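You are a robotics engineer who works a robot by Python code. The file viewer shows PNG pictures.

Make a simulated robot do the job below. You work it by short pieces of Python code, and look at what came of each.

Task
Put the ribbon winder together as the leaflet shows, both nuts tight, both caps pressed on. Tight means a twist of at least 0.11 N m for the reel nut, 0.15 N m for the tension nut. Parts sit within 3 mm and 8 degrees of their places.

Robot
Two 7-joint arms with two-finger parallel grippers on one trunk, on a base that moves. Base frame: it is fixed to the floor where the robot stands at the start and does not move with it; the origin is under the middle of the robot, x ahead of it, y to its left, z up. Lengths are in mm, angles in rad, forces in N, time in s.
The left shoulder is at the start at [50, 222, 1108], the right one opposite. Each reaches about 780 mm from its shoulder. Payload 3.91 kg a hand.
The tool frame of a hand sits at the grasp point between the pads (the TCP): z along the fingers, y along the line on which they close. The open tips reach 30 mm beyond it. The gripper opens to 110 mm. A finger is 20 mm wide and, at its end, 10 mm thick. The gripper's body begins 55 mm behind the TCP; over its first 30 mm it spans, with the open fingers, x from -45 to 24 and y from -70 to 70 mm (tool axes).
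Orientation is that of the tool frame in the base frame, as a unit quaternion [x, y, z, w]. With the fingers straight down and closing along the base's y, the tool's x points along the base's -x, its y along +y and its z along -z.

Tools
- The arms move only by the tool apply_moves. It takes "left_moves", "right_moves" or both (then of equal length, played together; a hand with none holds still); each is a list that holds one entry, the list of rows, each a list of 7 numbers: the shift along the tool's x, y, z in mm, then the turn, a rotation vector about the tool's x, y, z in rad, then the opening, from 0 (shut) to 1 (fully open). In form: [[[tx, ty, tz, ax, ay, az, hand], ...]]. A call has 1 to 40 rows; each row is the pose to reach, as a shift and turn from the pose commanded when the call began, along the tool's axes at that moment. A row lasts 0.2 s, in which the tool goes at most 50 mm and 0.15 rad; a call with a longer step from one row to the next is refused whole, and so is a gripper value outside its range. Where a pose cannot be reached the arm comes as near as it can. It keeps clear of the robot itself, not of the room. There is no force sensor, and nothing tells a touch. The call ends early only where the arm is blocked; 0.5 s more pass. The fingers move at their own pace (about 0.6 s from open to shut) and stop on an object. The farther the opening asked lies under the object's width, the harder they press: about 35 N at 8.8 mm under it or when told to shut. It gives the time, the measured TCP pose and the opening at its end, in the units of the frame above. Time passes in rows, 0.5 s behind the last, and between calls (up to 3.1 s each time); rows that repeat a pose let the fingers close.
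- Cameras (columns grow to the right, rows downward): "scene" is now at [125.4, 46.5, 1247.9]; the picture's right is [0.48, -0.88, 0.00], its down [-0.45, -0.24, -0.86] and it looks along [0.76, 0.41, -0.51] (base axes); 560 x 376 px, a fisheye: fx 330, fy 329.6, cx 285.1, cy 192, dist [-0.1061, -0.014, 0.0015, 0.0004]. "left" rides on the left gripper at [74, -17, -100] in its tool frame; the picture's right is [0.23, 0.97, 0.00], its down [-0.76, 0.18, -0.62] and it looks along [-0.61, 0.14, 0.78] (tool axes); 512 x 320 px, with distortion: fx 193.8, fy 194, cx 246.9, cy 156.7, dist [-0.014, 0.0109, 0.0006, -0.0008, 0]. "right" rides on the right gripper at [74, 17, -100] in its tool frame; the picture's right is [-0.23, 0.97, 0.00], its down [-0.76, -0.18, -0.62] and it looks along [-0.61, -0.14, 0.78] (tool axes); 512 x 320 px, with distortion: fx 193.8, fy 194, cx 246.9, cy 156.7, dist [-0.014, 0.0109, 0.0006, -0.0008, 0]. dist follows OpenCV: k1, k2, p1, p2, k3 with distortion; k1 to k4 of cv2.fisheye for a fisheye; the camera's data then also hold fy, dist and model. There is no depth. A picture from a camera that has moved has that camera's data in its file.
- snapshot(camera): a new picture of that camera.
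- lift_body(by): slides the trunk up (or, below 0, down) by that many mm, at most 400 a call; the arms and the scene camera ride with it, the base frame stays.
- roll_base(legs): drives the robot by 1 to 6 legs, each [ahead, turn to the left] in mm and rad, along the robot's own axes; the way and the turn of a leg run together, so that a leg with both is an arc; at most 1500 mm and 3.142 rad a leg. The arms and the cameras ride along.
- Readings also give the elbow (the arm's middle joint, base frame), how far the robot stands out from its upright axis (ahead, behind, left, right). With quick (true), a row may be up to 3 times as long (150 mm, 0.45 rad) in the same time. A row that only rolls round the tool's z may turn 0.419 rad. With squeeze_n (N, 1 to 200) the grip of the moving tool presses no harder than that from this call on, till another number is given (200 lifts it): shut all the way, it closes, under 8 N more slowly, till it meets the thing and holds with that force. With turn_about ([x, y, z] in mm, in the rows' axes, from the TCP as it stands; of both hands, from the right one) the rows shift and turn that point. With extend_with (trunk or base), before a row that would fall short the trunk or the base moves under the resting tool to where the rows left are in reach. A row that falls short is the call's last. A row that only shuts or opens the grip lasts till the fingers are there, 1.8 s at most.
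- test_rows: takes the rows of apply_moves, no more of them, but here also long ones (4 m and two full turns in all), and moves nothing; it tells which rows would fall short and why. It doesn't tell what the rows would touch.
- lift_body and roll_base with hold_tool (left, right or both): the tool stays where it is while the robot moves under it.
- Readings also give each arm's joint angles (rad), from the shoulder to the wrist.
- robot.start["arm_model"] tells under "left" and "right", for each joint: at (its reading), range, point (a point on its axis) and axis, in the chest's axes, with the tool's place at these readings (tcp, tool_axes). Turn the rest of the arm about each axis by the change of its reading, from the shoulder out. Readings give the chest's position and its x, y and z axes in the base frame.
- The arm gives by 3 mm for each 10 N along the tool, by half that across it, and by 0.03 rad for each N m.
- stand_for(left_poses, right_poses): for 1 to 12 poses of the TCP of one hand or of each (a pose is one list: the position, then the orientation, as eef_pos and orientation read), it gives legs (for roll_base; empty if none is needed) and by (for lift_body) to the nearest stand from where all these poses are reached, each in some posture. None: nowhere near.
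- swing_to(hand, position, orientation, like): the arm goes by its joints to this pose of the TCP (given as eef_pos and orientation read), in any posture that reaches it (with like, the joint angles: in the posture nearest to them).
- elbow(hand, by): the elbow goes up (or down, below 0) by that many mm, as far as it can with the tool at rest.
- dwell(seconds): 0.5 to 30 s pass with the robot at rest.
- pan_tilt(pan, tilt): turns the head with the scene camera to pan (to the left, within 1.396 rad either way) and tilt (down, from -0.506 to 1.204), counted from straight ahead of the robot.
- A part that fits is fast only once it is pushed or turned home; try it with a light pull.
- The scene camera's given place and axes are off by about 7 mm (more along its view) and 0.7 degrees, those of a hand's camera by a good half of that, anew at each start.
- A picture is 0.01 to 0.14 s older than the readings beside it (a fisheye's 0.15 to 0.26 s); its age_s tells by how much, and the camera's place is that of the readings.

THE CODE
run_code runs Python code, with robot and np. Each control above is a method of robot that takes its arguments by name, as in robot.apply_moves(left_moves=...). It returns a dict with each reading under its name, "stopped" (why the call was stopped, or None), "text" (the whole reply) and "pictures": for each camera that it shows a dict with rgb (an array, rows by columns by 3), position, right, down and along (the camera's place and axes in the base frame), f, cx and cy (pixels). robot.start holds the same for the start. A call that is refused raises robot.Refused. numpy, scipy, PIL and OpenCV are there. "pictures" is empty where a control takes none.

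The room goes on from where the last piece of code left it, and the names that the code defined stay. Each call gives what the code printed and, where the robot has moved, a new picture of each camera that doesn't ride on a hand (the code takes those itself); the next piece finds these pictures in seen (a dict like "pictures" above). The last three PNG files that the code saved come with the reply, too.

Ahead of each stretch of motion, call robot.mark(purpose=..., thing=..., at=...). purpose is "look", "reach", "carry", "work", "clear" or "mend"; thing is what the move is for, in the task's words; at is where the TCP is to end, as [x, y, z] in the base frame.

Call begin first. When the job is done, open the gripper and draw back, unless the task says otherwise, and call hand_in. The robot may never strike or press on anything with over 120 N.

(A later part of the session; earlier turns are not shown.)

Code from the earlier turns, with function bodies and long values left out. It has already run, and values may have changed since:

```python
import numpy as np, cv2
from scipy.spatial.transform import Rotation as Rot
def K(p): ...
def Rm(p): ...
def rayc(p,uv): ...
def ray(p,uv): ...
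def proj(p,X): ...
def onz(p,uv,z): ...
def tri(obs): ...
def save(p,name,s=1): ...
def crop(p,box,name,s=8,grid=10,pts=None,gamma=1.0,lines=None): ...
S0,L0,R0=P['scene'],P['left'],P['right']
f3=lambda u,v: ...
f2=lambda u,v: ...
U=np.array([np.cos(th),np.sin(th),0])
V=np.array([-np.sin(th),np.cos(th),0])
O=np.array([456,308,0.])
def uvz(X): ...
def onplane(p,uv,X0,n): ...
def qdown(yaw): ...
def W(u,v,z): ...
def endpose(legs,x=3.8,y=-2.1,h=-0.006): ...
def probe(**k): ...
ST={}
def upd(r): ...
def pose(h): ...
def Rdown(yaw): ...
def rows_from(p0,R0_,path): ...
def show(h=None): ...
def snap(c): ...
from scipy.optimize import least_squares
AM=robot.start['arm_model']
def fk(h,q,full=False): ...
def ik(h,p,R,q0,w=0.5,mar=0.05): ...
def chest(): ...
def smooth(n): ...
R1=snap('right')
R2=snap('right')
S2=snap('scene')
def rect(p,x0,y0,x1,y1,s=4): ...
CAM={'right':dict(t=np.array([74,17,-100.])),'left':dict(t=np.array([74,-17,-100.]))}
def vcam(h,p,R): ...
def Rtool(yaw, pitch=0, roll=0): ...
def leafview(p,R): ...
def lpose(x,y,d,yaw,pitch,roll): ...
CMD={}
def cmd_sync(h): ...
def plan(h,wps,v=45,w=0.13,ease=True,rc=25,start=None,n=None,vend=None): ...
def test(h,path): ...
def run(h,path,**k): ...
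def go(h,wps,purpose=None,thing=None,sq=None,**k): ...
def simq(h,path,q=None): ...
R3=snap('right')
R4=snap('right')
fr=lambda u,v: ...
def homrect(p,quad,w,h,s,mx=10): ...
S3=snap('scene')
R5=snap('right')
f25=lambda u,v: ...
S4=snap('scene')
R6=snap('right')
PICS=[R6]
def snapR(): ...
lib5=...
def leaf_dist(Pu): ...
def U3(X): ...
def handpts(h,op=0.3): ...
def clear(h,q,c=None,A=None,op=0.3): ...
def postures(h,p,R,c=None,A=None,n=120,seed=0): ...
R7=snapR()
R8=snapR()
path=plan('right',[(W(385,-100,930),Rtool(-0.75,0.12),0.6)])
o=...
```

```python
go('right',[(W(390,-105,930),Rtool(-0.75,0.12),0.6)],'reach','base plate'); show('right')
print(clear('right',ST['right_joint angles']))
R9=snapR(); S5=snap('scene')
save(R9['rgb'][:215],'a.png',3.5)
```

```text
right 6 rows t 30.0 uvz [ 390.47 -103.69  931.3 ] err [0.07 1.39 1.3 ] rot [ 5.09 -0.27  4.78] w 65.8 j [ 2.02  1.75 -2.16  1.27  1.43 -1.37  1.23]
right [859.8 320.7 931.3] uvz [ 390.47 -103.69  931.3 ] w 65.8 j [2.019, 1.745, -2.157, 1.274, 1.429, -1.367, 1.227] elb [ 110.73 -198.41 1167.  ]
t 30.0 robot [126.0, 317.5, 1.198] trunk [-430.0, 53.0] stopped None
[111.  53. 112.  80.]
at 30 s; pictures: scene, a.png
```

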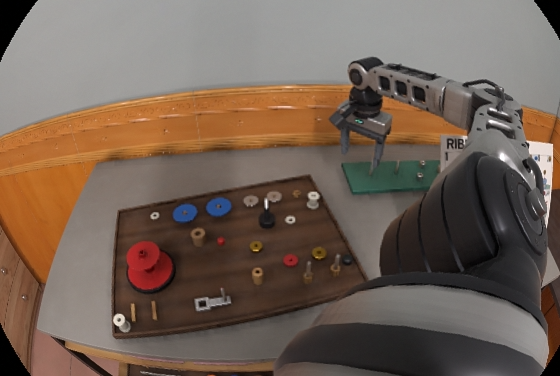

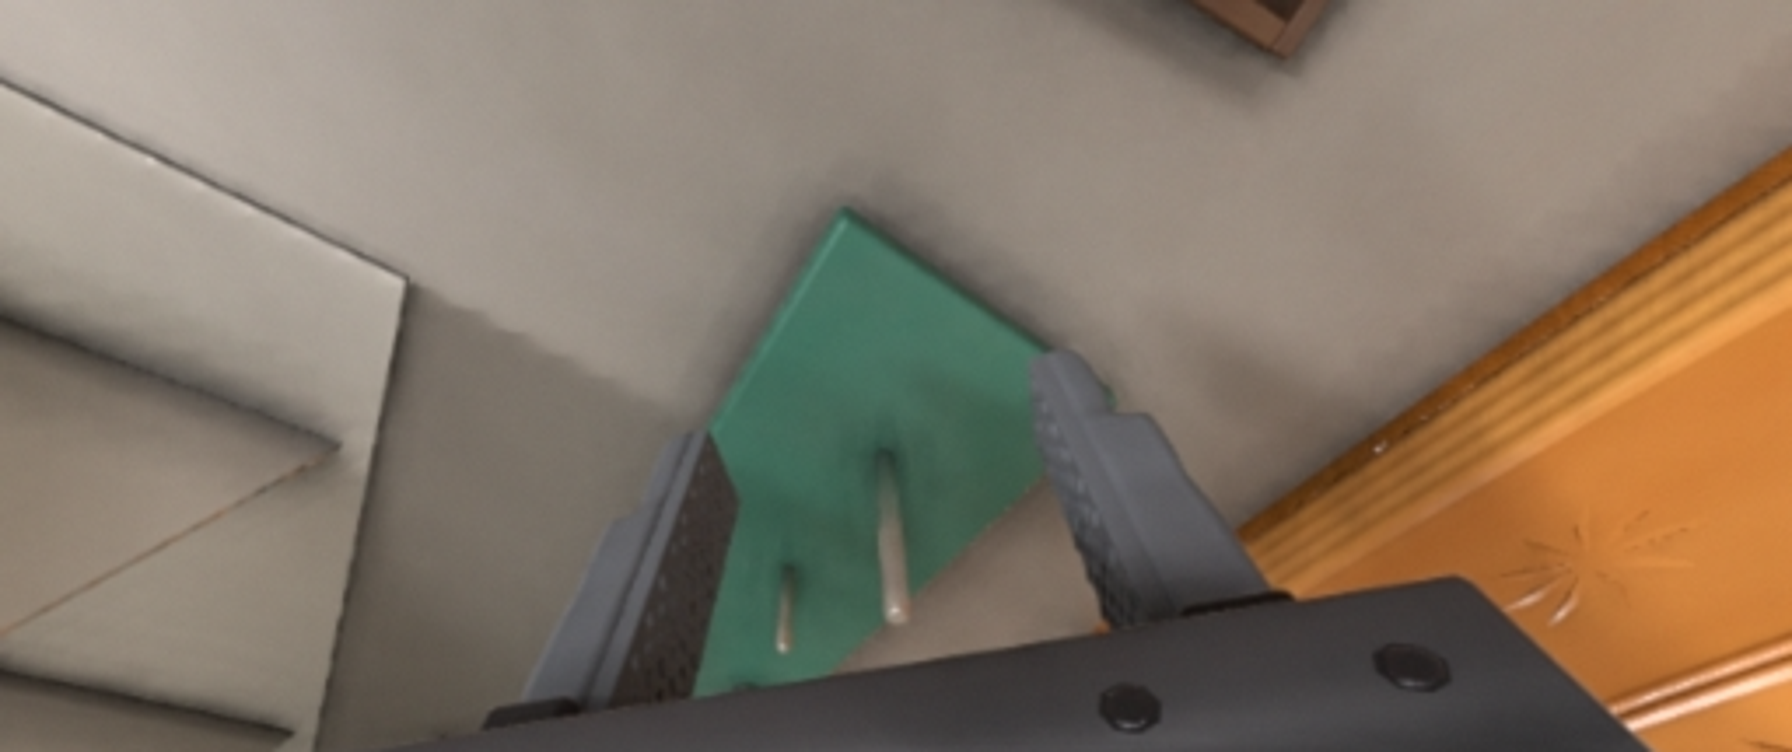

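```python
def toolcam(h='right'):
    c=CAM[h]; return dict(c['tmpl'],position=c['t'],right=c['R'][0],down=c['R'][1],along=c['R'][2])
tc=toolcam()
ims=[]
for p in (R6,R3,R8,R9):
    w=p['st']['right_width']/2; row=[]
    for s in (-1,1):
        pts=proj(tc,[[x,s*(w+d),30] for x in(-10,10) for d in (0,10)]); c=proj(tc,[0,s*(w+3),20])
        row.append(np.array(crop(p,(c[0]-25,c[1]-25,c[0]+25,c[1]+25),None,s=8,grid=10,pts=pts,gamma=0.7)))
    ims.append(np.vstack(row))
save(np.hstack(ims),'a.png')
for p in PICS+[R0,R1,R2,R3,R4,R5]:
    st=p.get('st',robot.start); Rt=Rot.from_quat(st['right_orientation']); 
    Rc=Rot.from_matrix(Rm(p).T@CAM['right']['R'])
    print(Rc.inv().apply(p['position']-np.array(st['right_eef_pos'])),(Rt.inv()*Rc).as_rotvec()*1000)
```

```text
[ 73.11  17.12 -99.6 ] [ 0.58  0.58 -0.33]
[  72.31   18.82 -100.73] [-2.28 -0.18 -0.  ]
[ 71.14  19.04 -99.93] [ 3.11 -0.57 -3.07]
[ 72.43  17.94 -99.35] [ 2.74 -0.76 -0.06]
[  73.19   17.25 -101.36] [0.75 2.73 0.95]
[ 74.33  19.52 -99.03] [-0.86  0.94 -0.52]
[ 72.91  18.3  -99.89] [-0.  0. -0.]
[ 73.15  17.14 -97.72] [-1.   -0.12  1.07]
[ 73.24  18.85 -98.16] [ 2.62  1.   -1.17]
[ 73.34  18.31 -99.41] [-0.57 -1.53  0.56]
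at 30 s; pictures: a.png
```

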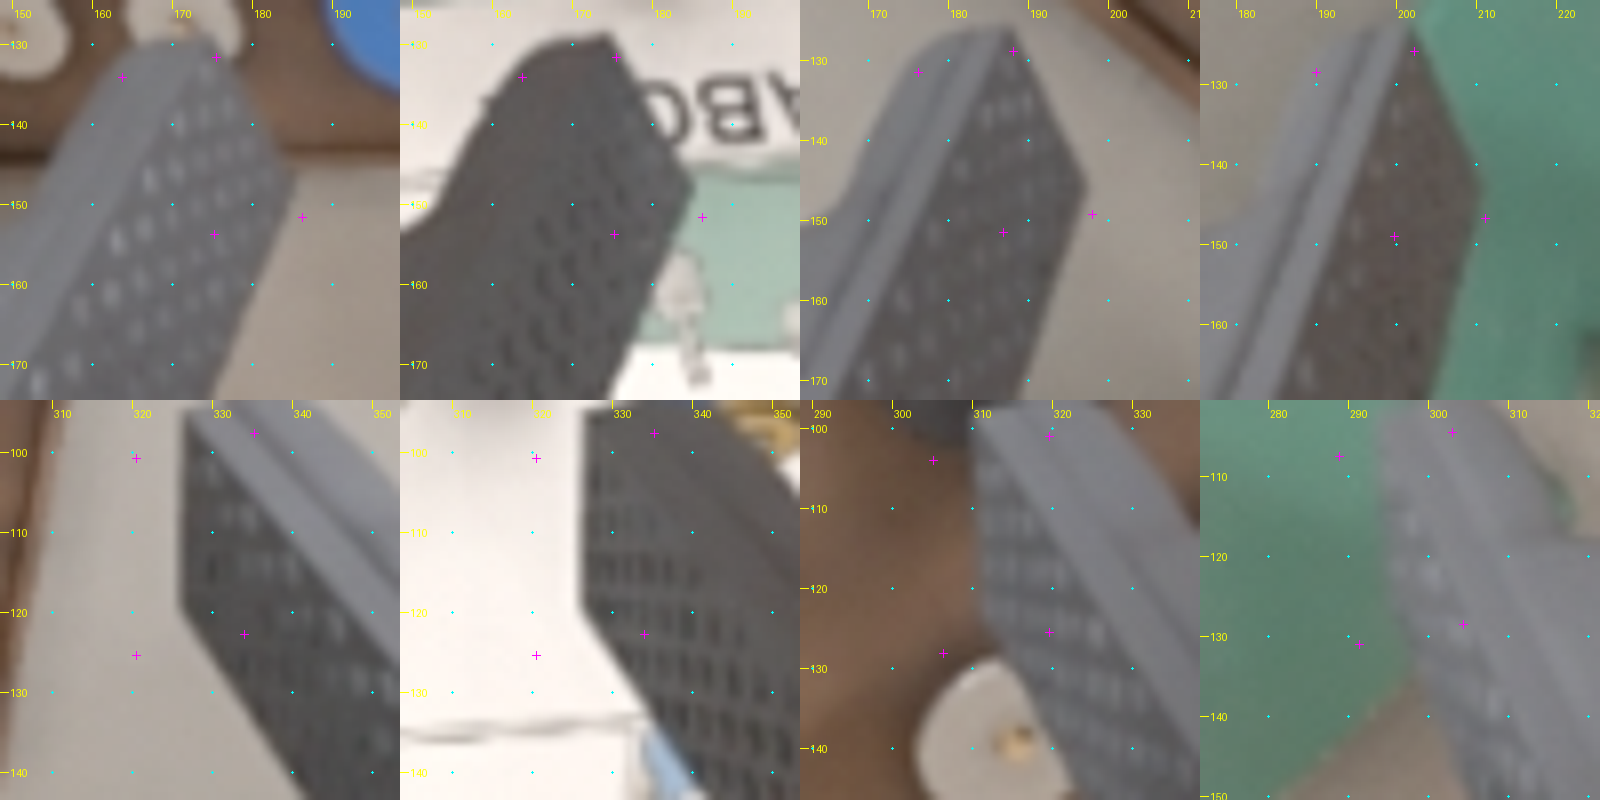

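```python
lib6=r'''
from scipy.ndimage import map_coordinates, gaussian_filter1d
def profiles(p,uv,nr,r=3,step=0.25):
    if '_f' not in p: p['_f']=p['rgb'].astype(float)
    t=np.arange(-r-1.5,r+1.51,step); X=uv[:,None,:]+nr[:,None,:]*t[None,:,None]
    if '_s' not in p:
        from scipy.ndimage import spline_filter
        p['_s']=[spline_filter(p['_f'][...,c],3) for c in range(3)]
    I=np.stack([map_coordinates(p['_s'][c],[X[...,1],X[...,0]],order=3,mode='nearest',prefilter=False) for c in range(3)],-1)
    return t,I
def edges(p,uv,nr,r=3,thr=8,w=None):
    """edge points near uv along the normals nr; w: colour weights, signed gradient along the normal"""
    t,I=profiles(p,uv,nr,r); G=gaussian_filter1d(I,1.6,axis=1,order=1)/0.25
    g=np.linalg.norm(G,axis=2)/1.732 if w is None else G@np.array(w,float)
    m=np.abs(t)<=r; out=[]; ok=[]
    H,Wd=p['rgb'].shape[:2]
    for i in range(len(uv)):
        gi=np.where(m,g[i],-1e9); k=int(gi.argmax()); good=gi[k]>thr and g[i,k]>=g[i,k-1] and g[i,k]>=g[i,k+1] and 2<uv[i,0]<Wd-3 and 2<uv[i,1]<H-3
        a,b,c=g[i,k-1:k+2]; dd=0.5*(a-c)/(a-2*b+c-1e-9)
        out.append(uv[i]+nr[i]*(t[k]+np.clip(dd,-1,1)*0.25)); ok.append(good)
    return np.array(out),np.array(ok)
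def curve(p,X):
    uv=proj(p,X); tg=np.gradient(uv,axis=0); tg/=np.linalg.norm(tg,axis=1)[:,None]+1e-12
    return uv,np.c_[tg[:,1],-tg[:,0]]
def pert(c,x):
    """camera c shifted by x[:3], turned by x[3:] (mrad) in its parent frame"""
    A=Rot.from_rotvec(np.array(x[3:6])/1000).apply(Rm(c)); d=dict(c); d.update(position=c['position']+x[:3],right=A[0],down=A[1],along=A[2]); return d
'''
open('lib6.py','w').write(lib6); exec(lib6)
tc0=toolcam()
corn={110.0:[(174.5,128.5),(185.5,147.5),(326.5,94.5),(326,119.5)],88.8:[(187.5,126),(197.5,146),(310.3,97.5),(311.3,123)],65.8:[(201.5,122.5),(211,143),(293,101),(295.5,125.5)]}
def f(x):
    c=pert(tc0,x); r=[]
    for w,uv in corn.items():
        r+=list((proj(c,[[10,-w/2,30],[-10,-w/2,30],[10,w/2,30],[-10,w/2,30]])-uv).ravel())
    return np.r_[r,x[:3]/10,x[3:]/15]
s=least_squares(f,np.zeros(6)); print(s.x,s.fun); x0=s.x
def fingeredges(p,c):
    w=p['st']['right_width']/2; E=[]
    for sg in (-1,1):
        for nm,X in (('tip',np.c_[np.linspace(-8,8,12),np.full(12,sg*w),np.full(12,30)]),('far',np.c_[np.full(30,-10),np.full(30,sg*w),np.linspace(26,-20,30)]),('near',np.c_[np.full(30,10),np.full(30,sg*w),np.linspace(24,-30,30)])):
            uv,nr=curve(c,X); e,ok=edges(p,uv,nr,r=1.5,thr=4 if nm!='near' else 3)
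            if ok.sum()>5: E.append((nm,sg,X[ok],nr[ok],e[ok]))
    return E
allE=[(p,fingeredges(p,pert(tc0,x0))) for p in (R0,R1,R3,R4,R6,R7,R8,R9) if 'st' in p]
for p,E in allE:
    print(p['st']['right_width'],[(nm,sg,len(X),round(float(np.median(((proj(pert(tc0,x0),X)-e)*nr).sum(1))),2)) for nm,sg,X,nr,e in E])
crop(R8,(150,85,370,200),'a.png',s=7,grid=0,pts=np.vstack([e[4] for e in allE[-2][1]]))
```

```text
[ -4.46  -2.24   4.5   -0.53 -10.13   7.53] [-0.37 -0.59  0.12  1.33 -0.14 -0.72 -0.05  0.51 -0.19 -1.08  0.39  0.29 -0.18 -0.11 -0.18  0.04  0.45 -0.89  0.48  0.49 -0.09  0.22 -0.14  0.76
 -0.45 -0.22  0.45 -0.04 -0.68  0.5 ]
110.0 [('tip', -1, 12, 0.26), ('far', -1, 30, 0.47), ('near', -1, 30, -0.62), ('tip', 1, 12, -0.53), ('far', 1, 26, 0.21), ('near', 1, 25, 1.31)]
110.0 [('tip', -1, 11, 0.28), ('far', -1, 30, 0.5), ('tip', 1, 12, -0.14), ('far', 1, 30, -0.12), ('near', 1, 7, 0.85)]
110.0 [('tip', -1, 12, 0.29), ('far', -1, 30, 0.46), ('tip', 1, 12, -0.12), ('far', 1, 30, -0.17), ('near', 1, 7, 0.34)]
110.0 [('tip', -1, 11, 0.54), ('far', -1, 30, 0.33), ('near', -1, 28, -1.02), ('tip', 1, 12, -0.24), ('far', 1, 30, -0.07), ('near', 1, 30, 0.81)]
98.5 [('tip', -1, 12, 0.45), ('far', -1, 18, 0.22), ('near', -1, 28, -0.7), ('tip', 1, 10, 0.03), ('far', 1, 23, -0.33), ('near', 1, 30, 0.47)]
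88.8 [('tip', -1, 12, 0.14), ('far', -1, 30, 0.47), ('near', -1, 30, -0.46), ('tip', 1, 12, -0.02), ('far', 1, 29, -0.11), ('near', 1, 30, 0.38)]
65.8 [('tip', -1, 12, -0.17), ('far', -1, 30, 0.75), ('near', -1, 30, 0.01), ('tip', 1, 12, 0.3), ('far', 1, 24, -0.26), ('near', 1, 24, 0.12)]
at 30 s; pictures: a.png
```

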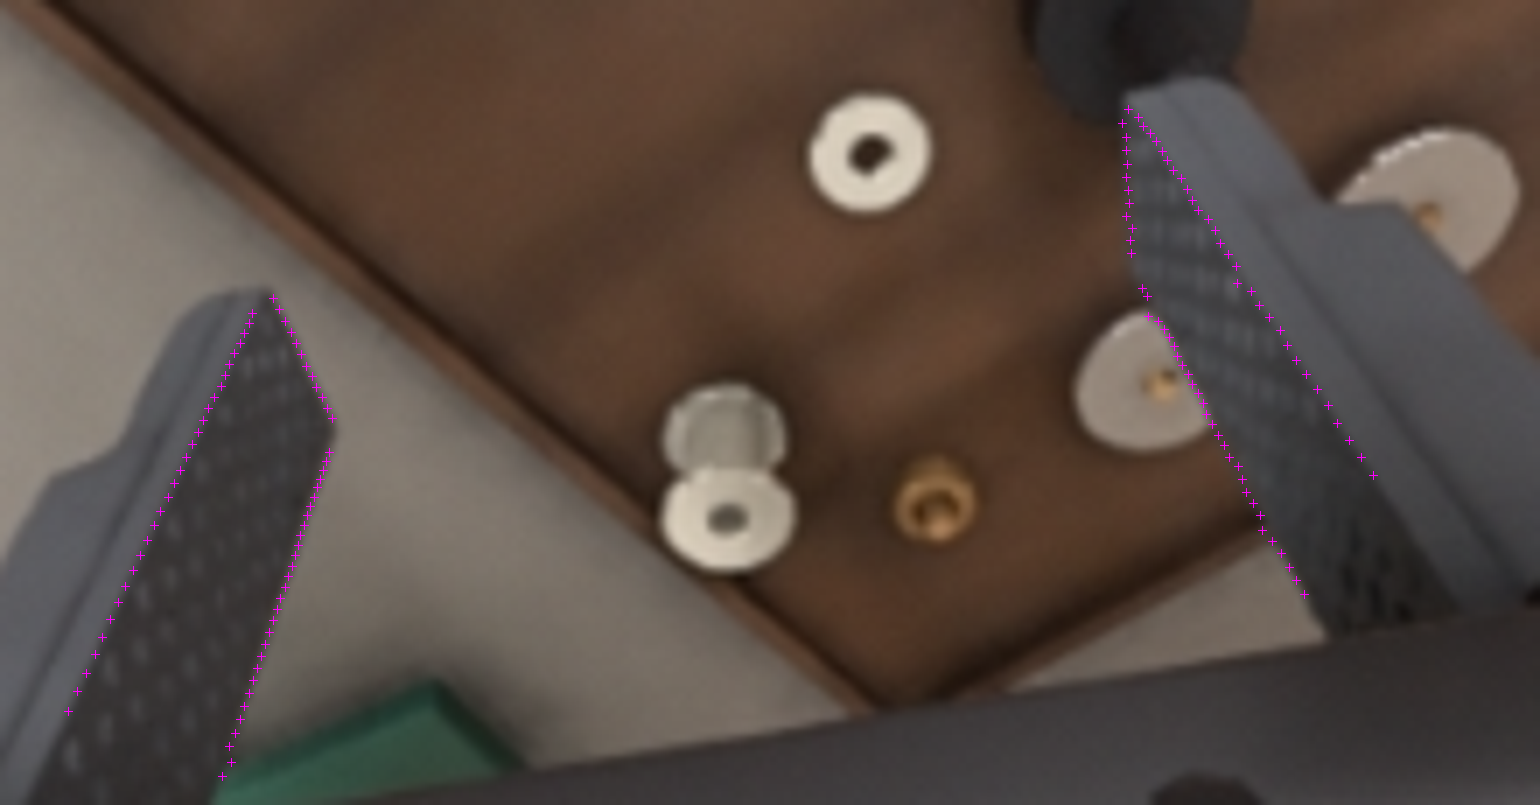

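```python
f35=lambda u,v:((u+.5)/3.5-.5,(v+.5)/3.5-.5)
OBS={
'R6':(R6,f3,dict(pin1=(259,32),pin2=(153,33),handle=(461,76),nutR=(279,127),pad=(381,130),nutT=(487,208),core=(658,285),wash1=(400,294),roll1=(319,352),td1=(450,384),bd1=(606,379),bd2=(703,377),wash2=(794,389),sq=(828,204),trBL=(911,427),trBR=(357,443),post1=(73,461),post2=(7,423),post1b=(154,412),post2b=(55,400),bFL=(216,353),bBL=(264,465),spt=(431,340))),
'R7':(R7,f35,dict(pin1=(346,195),pin2=(219,251),handle=(637,161),nutR=(414,323),pad=(541,284),nutT=(707,349),core=(984,389),td1=(702,599),td2=(790,576),bd1=(917,544),bd2=(1064,506),sq=(1319,165),trBL=(1419,496),trFR=(68,120),foot=(152,499),bFL=(414,626),sock1=(135,711),post1b=(367,709),post2b=(269,716),spt=(676,565))),
'R8':(R8,f35,dict(pin2=(427,90),nutR=(672,175),pad=(823,31),nutT=(1099,16),wash1=(960,374),roll1=(888,556),td1=(1102,487),bd1=(1458,267),trFR=(228,50),foot=(452,577),bFL=(745,641))),
'R9':(R9,f35,dict(foot=(409,279),bFL=(846,212),post1=(896,613),post2=(782,648),post1b=(886,457),post2b=(790,572),trBR=(1286,57))),
}
SOBS={
'S0':(S0,f3,dict(post1=(1041,476),bFL=(962,578),bBL=(975,518),wash1=(766,602),bd1=(620,550),bd2=(543,550),wash2=(482,549))),
'S2':(S2,f3,dict(post1=(958,571),bFL=(860,697),bBL=(885,611),wash1=(622,727),bd1=(474,653),bd2=(393,650),wash2=(336,641))),
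'S4':(S4,f3,dict(wash1=(874,570),wash2=(438,563),bd1=(643,531),bd2=(535,551),core=(572,608),nutT=(762,646),nutR=(970,667),pad=(875,693),handle=(765,723),roll1=(948,494),td1=(821,498),td2=(747,511),trBL=(325,551),trBR=(937,440))),
}
names=sorted({n for k in OBS for n in OBS[k][2]})
T0=CAM['right']['t'].copy(); RC0=CAM['right']['R'].copy()
def handpose(p):
    Rc=Rot.from_matrix(Rm(p).T@RC0); return p['position']-Rc.apply([72.9,18.2,-99.5]),Rc
def camat(tc,hp,d=None):
    p,R=hp
    if d is not None: p=p+d[:3]; R=Rot.from_rotvec(np.array(d[3:])/1000)*R
    A=R.apply(Rm(tc)); c=dict(tc); c.update(position=p+R.apply(tc['position']),right=A[0],down=A[1],along=A[2]); return c
HP={k:handpose(v[0]) for k,v in OBS.items()}
X0={}
for n in names:
    ob=[(camat(pert(tc0,x0),HP[k]),v[1](*v[2][n])) for k,v in OBS.items() if n in v[2]]+[(v[0],v[1](*v[2][n])) for k,v in SOBS.items() if n in v[2]]
    X0[n]=tri(ob)[0] if len(ob)>1 else onz(*ob[0],800)
def fres(tc,fp):
    r=[]
    for p,E in allE:
        for nm,sg,X,nr,e in E:
            X=X.copy(); X[:,0]*=1+fp[0]/10; X[:,1]+=sg*fp[1]
            r.append(((proj(tc,X)-e)*nr).sum(1)/0.4/np.sqrt(len(X)/2)*(0.4 if nm=='near' else 1))
    return np.concatenate(r)
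def scam(p,d):
    M=Rm(p); return pert(p,np.r_[d[:3]@M,d[3:]@M])
def f(x):
    tc=pert(tc0,x[:6]); r=[x[:3]/5,x[3:6]/8,fres(tc,x[6:8]),x[6:8]/0.5]; ds=x[8:14]; r+=[ds[:3]/6,ds[3:]/10]; i=14
    X=dict(zip(names,x[14+6*len(OBS):].reshape(-1,3)))
    for k,(p,fs,ob) in OBS.items():
        d=x[i:i+6]; i+=6; r+=[d[:3]/0.7,d[3:]/1.2]; c=camat(tc,HP[k],d)
        r.append((proj(c,[X[n] for n in ob])-[fs(*ob[n]) for n in ob]).ravel()/0.45)
    for k,(p,fs,ob) in SOBS.items():
        r.append((proj(scam(p,ds),[X[n] for n in ob])-[fs(*ob[n]) for n in ob]).ravel()/0.6)
    return np.concatenate(r)
s=least_squares(f,np.r_[x0,np.zeros(8+6*len(OBS)),np.ravel([X0[n] for n in names])],loss='soft_l1')
cov=np.linalg.pinv(s.jac.T@s.jac); sd=np.sqrt(np.diag(cov))
print(s.x[:14],sd[:14],s.x[14:14+6*len(OBS)].reshape(-1,6),np.sqrt(np.mean(s.fun**2)),sep='\n')
TC=pert(tc0,s.x[:6]); DS=s.x[8:14]; print(TC['position'])
MAP=dict(zip(names,s.x[14+6*len(OBS):].reshape(-1,3)))
for n,e in zip(names,sd[14+6*len(OBS):].reshape(-1,3)): print(n,uvz(MAP[n]),e)
```

```text
[ -3.57  -1.98   2.92   0.58 -10.98   6.83  -0.32   0.52   1.59  -6.25  -1.95  11.24   7.05  -0.41]
[0.46 0.31 0.6  1.47 3.06 1.9  0.11 0.23 2.12 2.39 2.05 3.25 3.08 2.84]
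[[-0.33  0.29 -0.13  0.45  0.4   0.08]
 [ 0.73 -0.41  0.43 -0.85 -0.43 -0.02]
 [-0.22  0.25 -0.49  0.45 -0.16 -0.52]
 [ 0.03 -0.21  0.05 -0.04  0.01  0.12]]
0.29069208594906276
[ 70.43  15.02 -97.08]
bBL [497.21 -97.95 812.95] [2.36 1.24 2.07]
bFL [382.66 -98.92 808.04] [0.99 0.82 1.54]
bd1 [350.17 218.71 820.1 ] [1.29 0.94 1.77]
bd2 [335.93 296.96 819.79] [1.96 1.35 2.64]
core [258.   256.16 833.69] [1.68 0.98 2.98]
foot [ 277.67 -194.87  801.31] [0.91 1.69 2.21]
handle [151.53 137.38 838.58] [0.89 0.82 2.2 ]
nutR [199.12  16.2  821.81] [0.86 0.93 1.89]
nutT [227.61 137.65 822.05] [0.86 0.6  1.67]
pad [193.3   72.78 812.21] [0.82 0.71 1.85]
pin1 [144.48  51.57 868.99] [ 3.37  6.61 10.65]
pin2 [155.95  -9.11 859.41] [0.71 1.19 1.86]
post1 [ 438.92 -161.64  892.91] [1.54 1.09 1.51]
post1b [ 437.43 -157.3   824.23] [2.02 1.55 2.54]
post2 [ 442.29 -240.42  854.97] [6.7  6.51 6.41]
post2b [ 440.09 -233.7   820.34] [3.29 3.14 3.61]
roll1 [348.87   5.22 837.54] [2.22 0.95 2.55]
sock1 [ 678.95 -775.28  574.66] [2.07 2.02 2.6 ]
spt [301.89 111.85 877.95] [5.25 1.87 6.48]
sq [176.85 355.08 874.13] [1.   1.61 3.14]
td1 [374.66  91.12 820.03] [1.93 0.72 2.32]
td2 [364.86 145.41 819.93] [4.28 1.04 4.4 ]
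trBL [357.23 481.86 818.01] [2.51 3.64 3.94]
trBR [454.77  -4.59 813.97] [1.23 0.86 1.75]
trFR [114.98 -69.3  816.27] [0.77 1.84 2.33]
wash1 [305.35  61.36 810.23] [1.18 0.71 1.75]
wash2 [339.11 374.49 812.29] [2.21 2.   3.16]
at 30 s; pictures: none, as the robot has not moved
```

```python
def rc(p): return dict(camat(TC,handpose(p)),rgb=p['rgb'])
def sc(p): return dict(scam(p,DS),rgb=p['rgb'])
for n,ob in dict(TL=[(sc(S0),f3(1104,368)),(sc(S2),f3(1000,476)),(sc(S5),(441.5,134.5))],
  TR=[(sc(S0),f3(1593,460)),(sc(S2),f3(1652,574)),(rc(R2),f2(970,313))],
  BL=[(sc(S0),f3(1055,822)),(sc(S2),f3(923,1048)),(rc(R0),f2(637,260)),(sc(S3),f25(471,332))],
  BR=[(sc(S2),f3(1550,1036)),(rc(R1),f2(766,228)),(rc(R2),f2(655,149)),(rc(R3),fr(1725,603)),(sc(S3),f25(1058,214))],
  tFL=[(sc(S0),f3(122,697)),(sc(S4),f3(55,925))],tFR=[(sc(S0),f3(1617,922)),(sc(S3),f25(1168,305)),(rc(R2),f2(562,178))],
  trFL=[(sc(S4),f3(279,940)),(sc(S2),f3(113,848))],tBL=[(sc(S4),f3(272,424)),(sc(S2),f3(305,505))],
  prop=[(rc(R8),f35(328,626)),(rc(R9),f35(341,446))]).items():
    X,e=tri(ob); print(n,uvz(X),np.round(e,1).tolist())
print(uvz(onz(rc(R9),f35(0,80),801)),uvz(onz(rc(R9),f35(315,750),801)),uvz(onz(rc(R8),f35(0,228),801)))
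print('wall',uvz(onz(rc(R9),f35(1240,528),798)),uvz(onz(rc(R9),f35(1790,148),798)))
S6=seen['scene']
crop(S5,(335,130,450,205),'a.png',s=12,grid=10)
crop(R9,(190,50,330,205),'b.png',s=7,grid=10)
```

```text
TL [ 231.34 -196.11 1064.72] [[0.1, 0.2], [-0.2, -0.3], [0.0, -0.0]]
TR [ 234.3  -615.36 1062.05] [[-0.3, -0.3], [0.1, -1.0], [-2.7, -0.7]]
BL [  86.97 -195.12  802.21] [[-0.1, -0.2], [0.7, -0.6], [-0.2, -1.1], [-0.1, -1.0]]
BR [  82.7  -613.09  805.84] [[0.4, -1.1], [-1.2, 0.1], [-0.3, -0.8], [-2.3, -1.2], [-1.0, -1.1]]
tFL [ -8.07 651.14 806.07] [[-0.1, 0.0], [0.1, -0.1]]
tFR [  -6.16 -677.75  791.98] [[-0.0, 0.1], [-0.1, -0.4], [-0.2, -0.0]]
trFL [ 18.76 419.66 812.25] [[0.1, 0.8], [0.1, -0.5]]
tBL [603.96 653.83 802.54] [[0.1, 0.6], [0.0, -0.5]]
prop [ 267.96 -275.91  804.68] [[-0.1, 0.1], [0.1, -0.1]]
[ 185.12 -194.25  801.  ] [ 277.43 -554.41  801.  ] [  99.79 -194.19  801.  ]
wall [ 613.59 -118.36  798.  ] [612.54  67.   798.  ]
at 30 s; pictures: a.png, b.png
```

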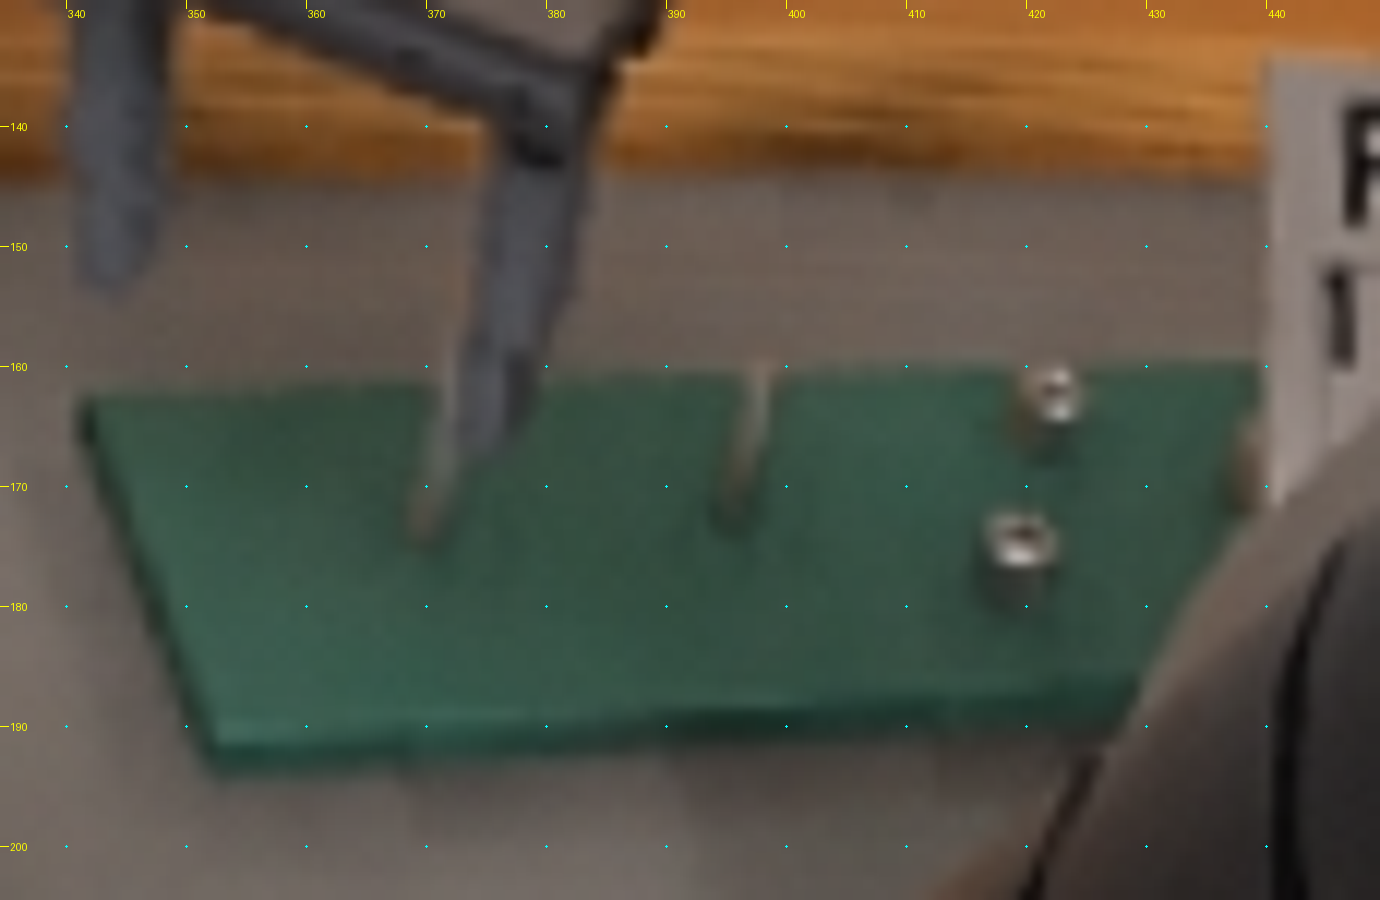

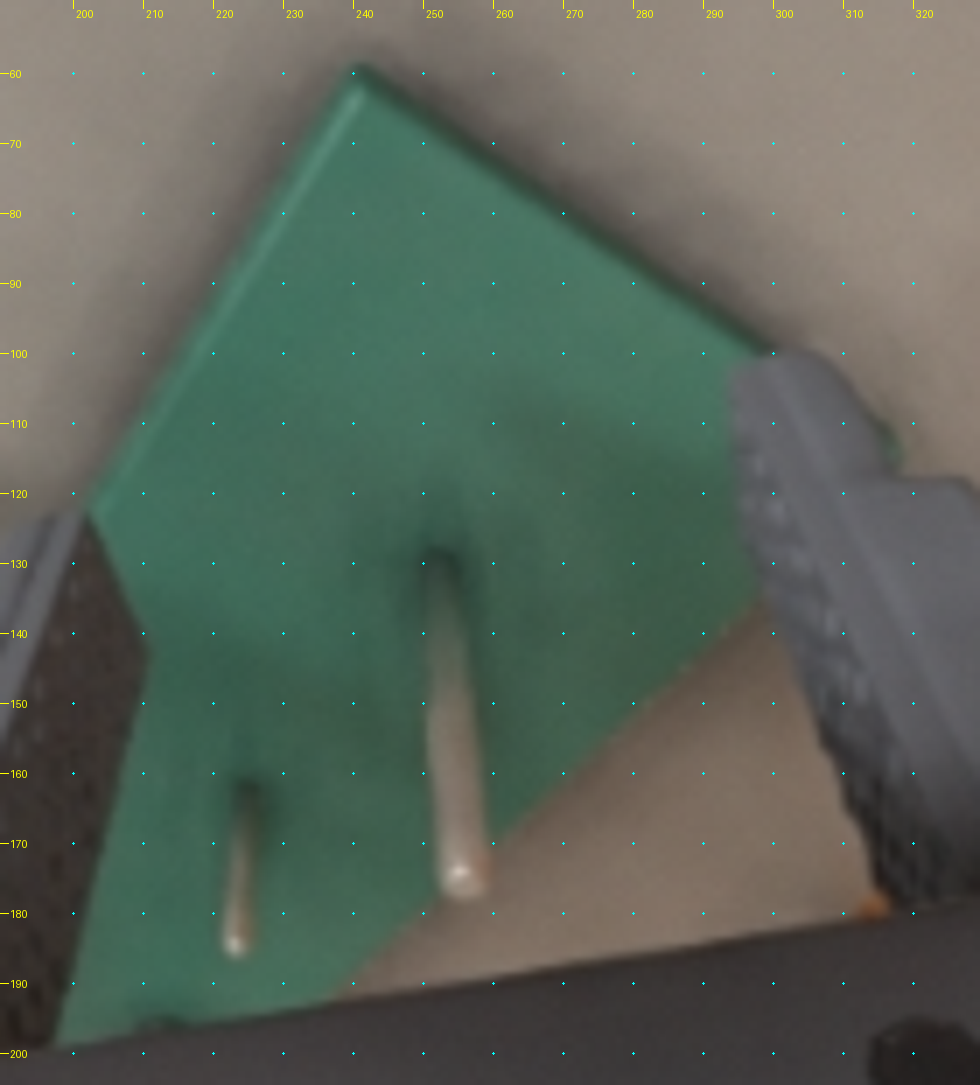

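```python
def leaf_dist(Pu):
    Pu=np.atleast_2d(Pu); q=Pu[:,[0,2]]
    def sd(a,b,v0):
        a=np.array(a,float); e=np.array(b)-a; t=np.clip((q-a)@e/(e@e),0,1)
        return np.hypot(np.linalg.norm(q-a-t[:,None]*e,axis=1),np.maximum(0,np.maximum(Pu[:,1]-v0,-615-Pu[:,1])))
    return np.minimum(np.minimum(sd([85,804],[233,1065],-195)-2,sd([85,802],[278,802],-194)),sd([268,803],[215,1030],-274))
def handpts(h,op=0.3):
    yo=op*55+22; s=1 if h=='right' else -1
    a=[[x,y,z] for x in(-45,-28,-10,7,24) for y in np.linspace(-72,72,9) for z in(-55,-70,-85,-100,-115)]
    a+=[[x,y,z] for x in(-10,10) for y in(-yo,yo) for z in(30,0,-25,-50)]
    a+=[[x,y+s*15,z] for x in(50,75,100) for y in(-26,0,26) for z in(-82,-110,-135)]
    return np.array(a,float)
Y0=-1.15; PT=0.14
gp=W(440,-162,866)
appr=plan('right',[(gp,Rtool(Y0,PT),0.35)],v=30)
print(test('right',appr)); o=simq('right',appr)
for x in o: print(*x,clear('right',x[0]))
g=(gp,Rtool(Y0,PT),0)
cw=[(W(438,-160,890),Rtool(Y0,PT),0),(W(410,-130,890),Rtool(Y0+.45,PT),0),(W(365,-112,890),Rtool(Y0+.95,PT),0),(W(310,-105,888),Rtool(Y0+1.45,PT),0),(W(205,-115,880),Rtool(Y0+1.758,PT),0),(W(205,-115,866),None,0)]
cp=plan('right',cw,v=25,w=0.1,start=g); print(len(cp))
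for x in simq('right',cp,o[-1][0])[::2]: print(*x,clear('right',x[0]))
```

```text
every row is in reach
[ 2.01  1.71 -2.21  1.2   1.47 -1.32  1.25] 0.0003138607609473888 [ 115.09 -191.35 1169.83] [ 94.  37. 129. 107.]
[ 1.96  1.64 -2.3   1.07  1.58 -1.23  1.27] 0.0008742736828156182 [ 127.38 -177.34 1177.22] [ 91.  36. 134. 119.]
[ 1.84  1.54 -2.38  0.91  1.79 -1.12  1.27] 0.0017126035141474746 [ 143.22 -155.57 1184.15] [ 90.  41. 141. 127.]
[ 1.6   1.41 -2.38  0.7   2.07 -1.05  1.21] 0.00318830581485514 [ 160.09 -125.52 1178.93] [ 88.  46. 150. 129.]
[ 1.47  1.36 -2.36  0.59  2.21 -1.05  1.17] 0.0018912054101590968 [ 165.97 -111.55 1169.85] [ 86.  47. 155. 131.]
22
[ 1.58  1.4  -2.36  0.65  2.09 -1.08  1.22] 0.0013770748771283546 [ 161.8  -121.91 1178.08] [ 88.  49. 154. 134.]
[ 1.75  1.52 -2.3   0.85  1.83 -1.12  1.21] 0.0007854143580203965 [ 146.45 -150.45 1183.8 ] [ 90.  42. 144. 131.]
[ 1.8   1.6  -2.25  1.01  1.68 -1.12  1.12] 0.00037921699462673247 [ 133.22 -169.89 1180.87] [ 91.  33. 132. 126.]
[ 1.82  1.68 -2.2   1.15  1.58 -1.14  1.01] 0.00026331513066605076 [ 119.14 -187.32 1176.27] [ 95.  25. 119. 117.]
[ 1.82  1.76 -2.15  1.28  1.51 -1.15  0.88] 0.00017932044033966318 [ 103.5  -203.8  1171.37] [104.  17. 104. 107.]
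[ 1.81  1.83 -2.11  1.39  1.47 -1.15  0.74] 0.00013970373368474027 [  88.74 -217.24 1167.53] [113.  12.  89. 100.]
[ 1.79  1.9  -2.08  1.5   1.44 -1.15  0.58] 0.00013662768017505764 [  71.84 -230.62 1164.23] [125.   7.  72.  78.]
[ 1.78  1.97 -2.06  1.6   1.42 -1.15  0.41] 0.00013185788099882045 [  55.02 -242.19 1162.16] [139.   5.  56.  56.]
[ 1.74  2.06 -2.04  1.73  1.4  -1.14  0.27] 0.00015687518059307563 [  30.68 -256.36 1161.19] [159.   6.  37.  37.]
[ 1.69  2.2  -2.03  1.9   1.36 -1.12  0.17] 0.00017299122734012703 [  -7.9  -273.46 1163.57] [194.  14.  22.  24.]
[ 1.65  2.31 -2.05  2.02  1.32 -1.08  0.07] 0.00010190992661832407 [ -38.25 -282.82 1167.89] [223.  23.  20.  16.]
at 30 s; pictures: scene
```

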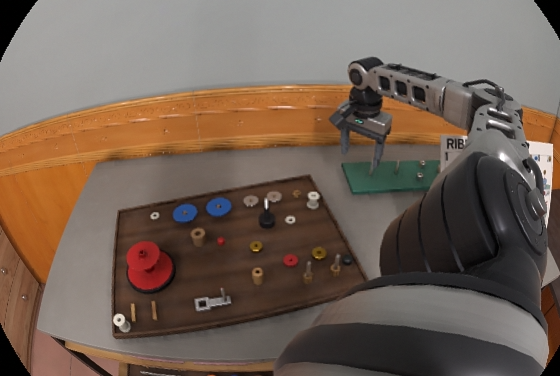

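```python
robot.mark(purpose='reach',thing='base plate',at=list(gp))
run('right',appr); show('right'); print(clear('right',ST['right_joint angles']))
R10=snapR(); c=rc(R10)
crop(R10,(170,20,350,200),'a.png',s=6,grid=10,pts=proj(c,[W(440,-162,z) for z in (813,836,866,893)]))
```

```text
right 5 rows t 31.7 uvz [ 438.89 -160.89  866.6 ] err [-1.38  0.75  0.6 ] rot [-0.16 -0.82  0.8 ] w 38.9 j [ 1.49  1.4  -2.25  0.64  2.07 -1.08  1.22]
right [922.6 279.8 866.6] uvz [ 438.89 -160.89  866.6 ] w 38.9 j [1.494, 1.4, -2.251, 0.641, 2.066, -1.08, 1.218] elb [ 161.87 -123.85 1163.5 ]
t 31.7 robot [126.0, 317.5, 1.198] trunk [-430.0, 53.0] stopped None
[ 79.  40. 154. 132.]
at 32 s; pictures: scene, a.png
```

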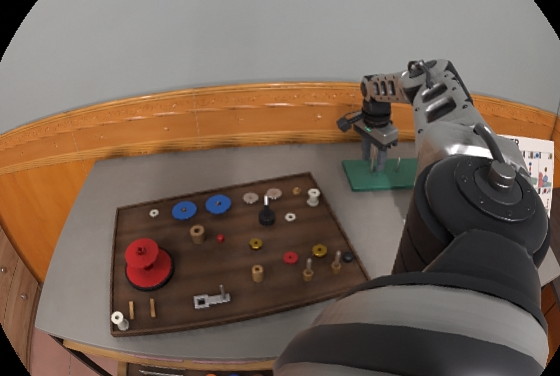

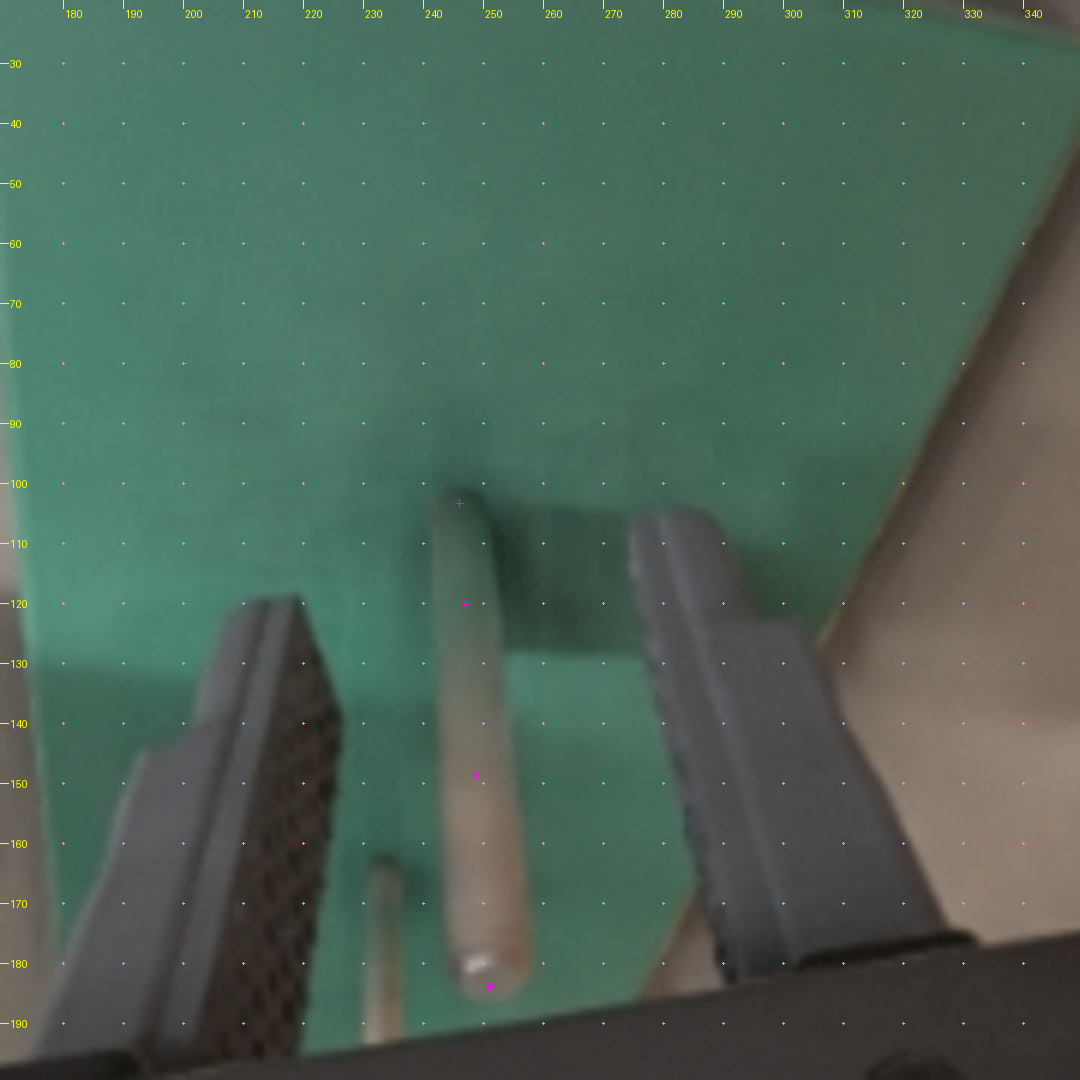

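```python
def grip(h,g,sq=None,purpose=None,thing=None):
    if purpose: robot.mark(purpose=purpose,thing=thing,at=[float(x) for x in CMD[h][0]])
    return run(h,[(CMD[h][0],CMD[h][1],g)],**({'squeeze_n':sq} if sq else {}))
grip('right',0.0)
R11=snapR()
go('right',[(gp+[0,0,7],None,0)],'carry','base plate',v=4)
R12=snapR()
save(np.vstack([R11['rgb'][:215],R12['rgb'][:215]]),'a.png',3)
```

```text
right 1 rows t 32.2 uvz [ 438.3  -161.13  866.6 ] err [-1.88  0.35  0.6 ] rot [-0.16 -0.82  0.8 ] w 8.0 j [ 1.49  1.4  -2.25  0.64  2.07 -1.08  1.22]
right 3 rows t 33.1 uvz [ 439.18 -160.97  866.6 ] err [-1.08  0.75 -6.4 ] rot [-0.16 -0.82  0.8 ] w 8.0 j [ 1.51  1.41 -2.25  0.66  2.04 -1.09  1.23]
at 33 s; pictures: scene, a.png
```

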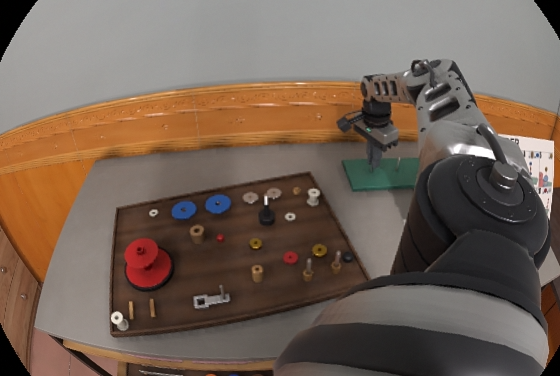

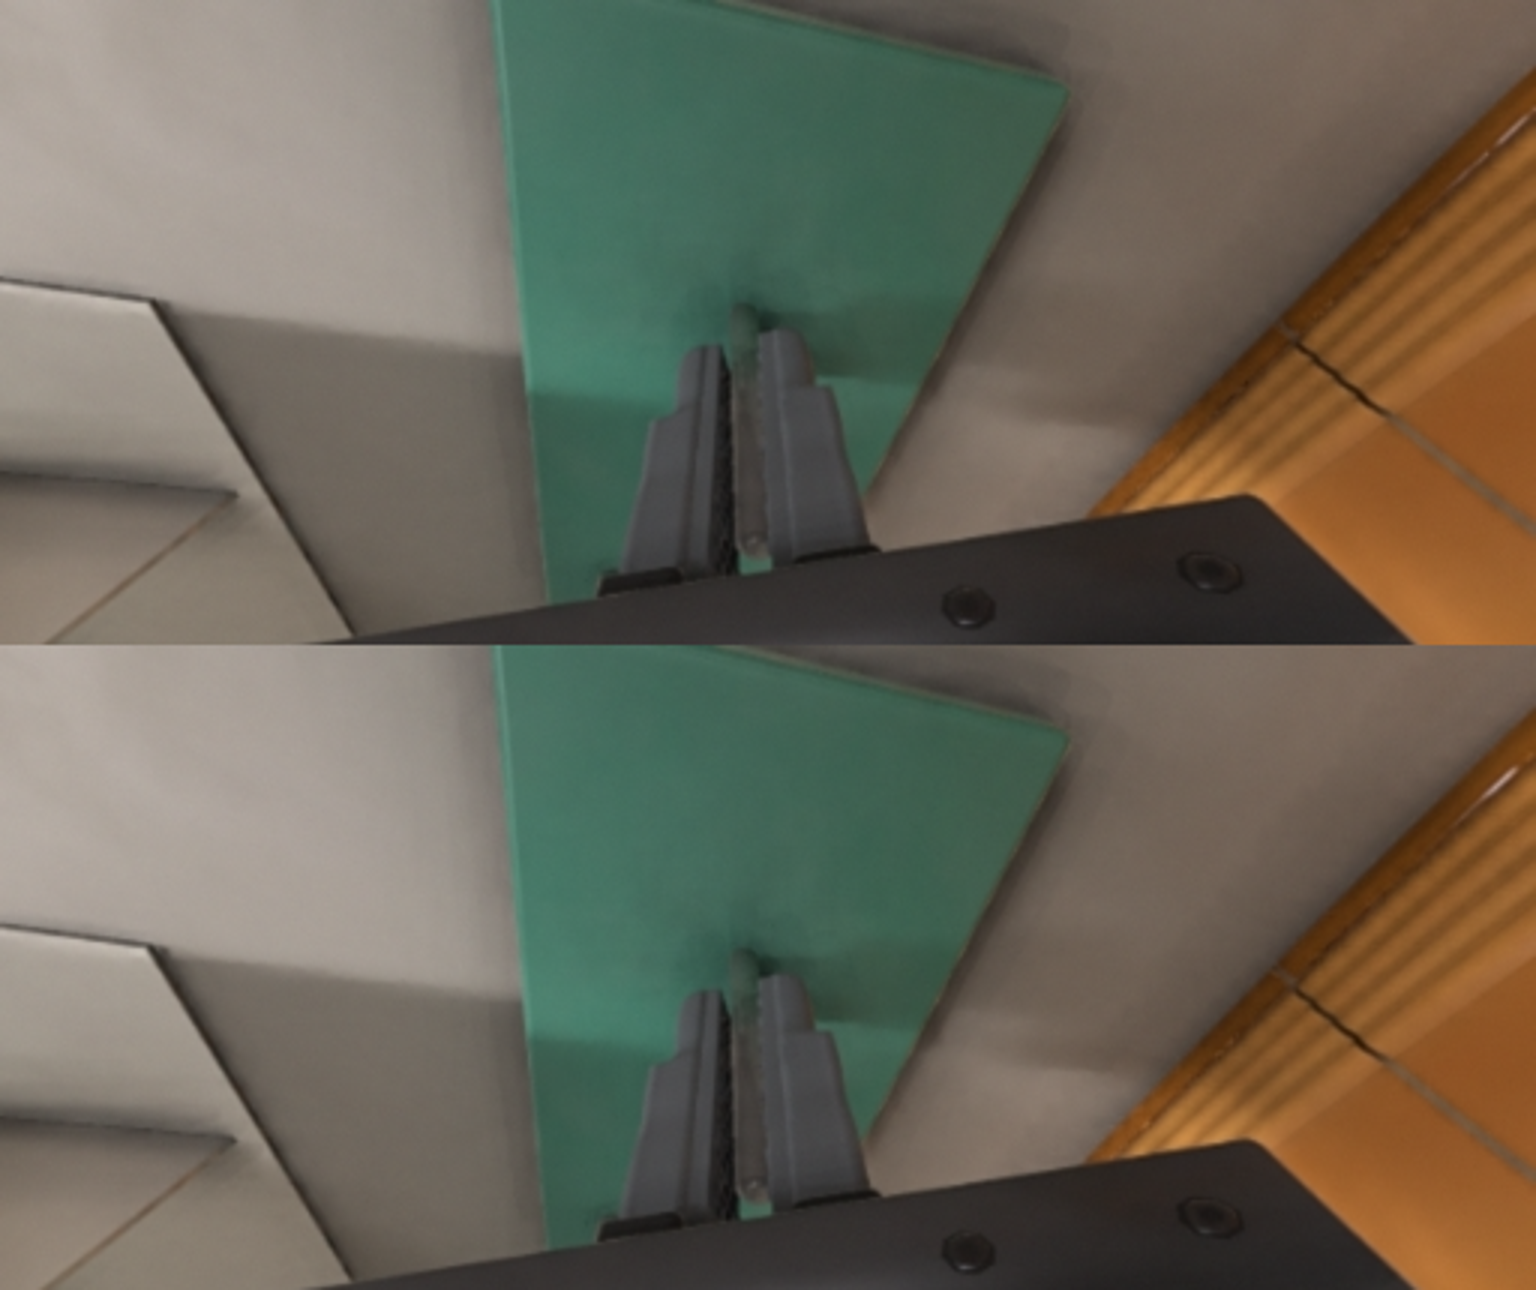

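```python
for p in (R10,R11,R12):
    hp=handpose(p); print(uvz(hp[0]),(hp[1]*Rtool(Y0,PT).inv()).as_rotvec()*1000,p['st']['right_joint angles'],p['st']['chest position'],p['age_s'])
    c_,A_=np.array(p['st']['chest position']),np.array(p['st']['chest axes']).T; pp,RR=fk('right',p['st']['right_joint angles']); print('   fk',uvz(c_+A_@pp))
def track(a,b,pts,win=15):
    g=lambda p:cv2.cvtColor(p['rgb'],cv2.COLOR_RGB2GRAY)
    q,st,_=cv2.calcOpticalFlowPyrLK(g(a),g(b),np.float32(pts).reshape(-1,1,2),None,winSize=(win,win),maxLevel=1)
    return q.reshape(-1,2)-pts
pts=np.array([(50,100),(78,164),(428,108),(462,138),(355,31),(248,103),(322,202),(403,190),(251,181)],float)
print(np.c_[pts,track(R10,R11,pts),track(R11,R12,pts)])
R13=snapR(); print(track(R12,R13,pts).T, uvz(handpose(R13)[0]))
```

```text
[ 440.03 -160.16  867.1 ] [ 1.51 -1.66  1.17] [1.494, 1.4, -2.251, 0.641, 2.066, -1.08, 1.218] [127.6, 317.4, 1183.6] 0.036
   fk [ 440.58 -161.29  867.6 ]
[ 439.65 -161.38  867.16] [-0.07 -0.26  2.69] [1.494, 1.4, -2.253, 0.639, 2.068, -1.084, 1.218] [127.5, 317.5, 1183.6] 0.05
   fk [ 439.76 -162.1   867.68]
[ 439.75 -159.89  867.39] [0.17 0.92 0.98] [1.513, 1.41, -2.248, 0.656, 2.042, -1.087, 1.23] [130.2, 317.4, 1182.7] 0.046
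   fk [ 441.81 -161.41  867.28]
[[ 50.   100.     0.97  -0.88  -0.72   0.13]
 [ 78.   164.     0.88  -1.15  -0.68   0.1 ]
 [428.   108.     2.03  -0.11  -0.77   0.03]
 [462.   138.     0.56  -0.6   -0.92  -0.1 ]
 [355.    31.     5.17  -6.15  -0.31   0.41]
 [248.   103.    -1.86  -3.9    0.09   0.07]
 [322.   202.    -0.17   0.04  -0.    -0.04]
 [403.   190.     0.26  -0.11  -0.07   0.  ]
 [251.   181.    13.53 -77.99   0.06  -0.09]]
[[-0.01  0.01  0.02 -0.05  0.07 -0.   -0.   -0.02  0.02]
 [-0.    0.02 -0.07 -0.03 -0.01 -0.09  0.02 -0.03  0.05]] [ 439.75 -159.89  867.39]
at 33 s; pictures: none, as the robot has not moved
```

```python
go('right',[(gp+[0,0,7]-4.5*U,None,0)],'carry','base plate',v=5)
R14=snapR(); print(uvz(handpose(R14)[0]),R14['st']['chest position'])
print(np.c_[pts,track(R12,R14,pts)])
```

```text
right 1 rows t 33.7 uvz [ 437.93 -162.37  868.6 ] err [ 2.43  0.34 -4.4 ] rot [-2.87 -1.61  3.38] w 8.0 j [ 1.54  1.44 -2.25  0.7   2.   -1.09  1.26]
[ 437.2  -161.09  867.67] [130.2, 317.3, 1182.9]
[[ 50.   100.     4.65   0.56]
 [ 78.   164.     3.34   0.45]
 [428.   108.     2.24   1.05]
 [462.   138.     2.72   1.13]
 [355.    31.    -1.92   1.07]
 [248.   103.     0.41   0.16]
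 [322.   202.     0.08  -0.02]
 [403.   190.    -0.04   0.03]
 [251.   181.    -0.21  -0.59]]
at 34 s; pictures: scene
```

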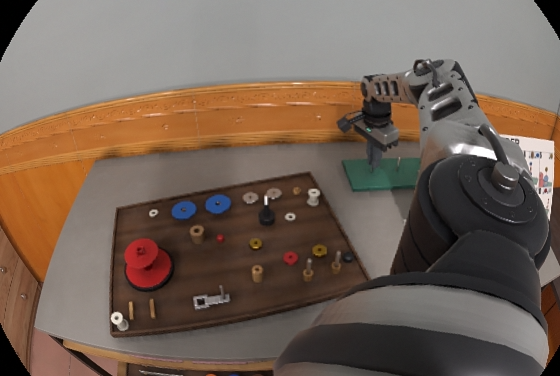

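```python
def linefit(p,c,A,B,r=3,n=40,z=None,w=None,thr=4):
    X=np.linspace(A,B,n); uv,nr=curve(c,X); e,ok=edges(p,uv,nr,r=r,thr=thr,w=w); return U3(onz(c,e[ok],A[2])),e[ok]
for p in (R11,R12,R14):
    c=rc(p)
    a,_=linefit(p,c,W(384,-135,813),W(384,-270,813),r=4,w=[1,-1,0],thr=1.5); 
    if len(a)<5: a,_=linefit(p,c,W(384,-135,813),W(384,-270,813),r=4,w=[-1,1,0],thr=1.5)
    b,_=linefit(p,c,W(496,-115,813),W(496,-260,813),r=4,w=[1,-1,0],thr=1.5)
    if len(b)<5: b,_=linefit(p,c,W(496,-115,813),W(496,-260,813),r=4,w=[-1,1,0],thr=1.5)
    ft,_=linefit(p,c,W(278,-205,801),W(278,-330,801),r=4)
    print([(len(k),np.round(np.polyfit(k[:,1]+162,k[:,0],1)*[1000,1],2)) for k in (a,b,ft)])
```

```text
[(31, array([ -2.17, 380.73])), (33, array([  3.6 , 499.46])), (40, array([  3.79, 276.49]))]
Traceback (most recent call last):
  File "code34", line 6, in <module>
    a,_=linefit(p,c,W(384,-135,813),W(384,-270,813),r=4,w=[1,-1,0],thr=1.5);
        ~~~~~~~^^^^^^^^^^^^^^^^^^^^^^^^^^^^^^^^^^^^^^^^^^^^^^^^^^^^^^^^^^^^
  File "code34", line 3, in linefit
    X=np.linspace(A,B,n); uv,nr=curve(c,X); e,ok=edges(p,uv,nr,r=r,thr=thr,w=w); return U3(onz(c,e[ok],A[2])),e[ok]
                                                                                           ~~~^^^^^^^^^^^^^^
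cv2.error: OpenCV(4.12.0) /io/opencv/modules/calib3d/src/undistort.dispatch.cpp:347: error: (-215:Assertion failed) CV_IS_MAT(_src) && CV_IS_MAT(_dst) && (_src->rows == 1 || _src->cols == 1) && (_dst->rows == 1 || _dst->cols == 1) && _src->cols + _src->rows - 1 == _dst->rows + _dst->cols - 1 && (CV_MAT_TYPE(_src->type) == CV_32FC2 || CV_MAT_TYPE(_src->type) == CV_64FC2) && (CV_MAT_TYPE(_dst->type) == CV_32FC2 || CV_MAT_TYPE(_dst->type) == CV_64FC2) in function 'cvUndistortPointsInternal'
at 34 s; pictures: none, as the robot has not moved
```

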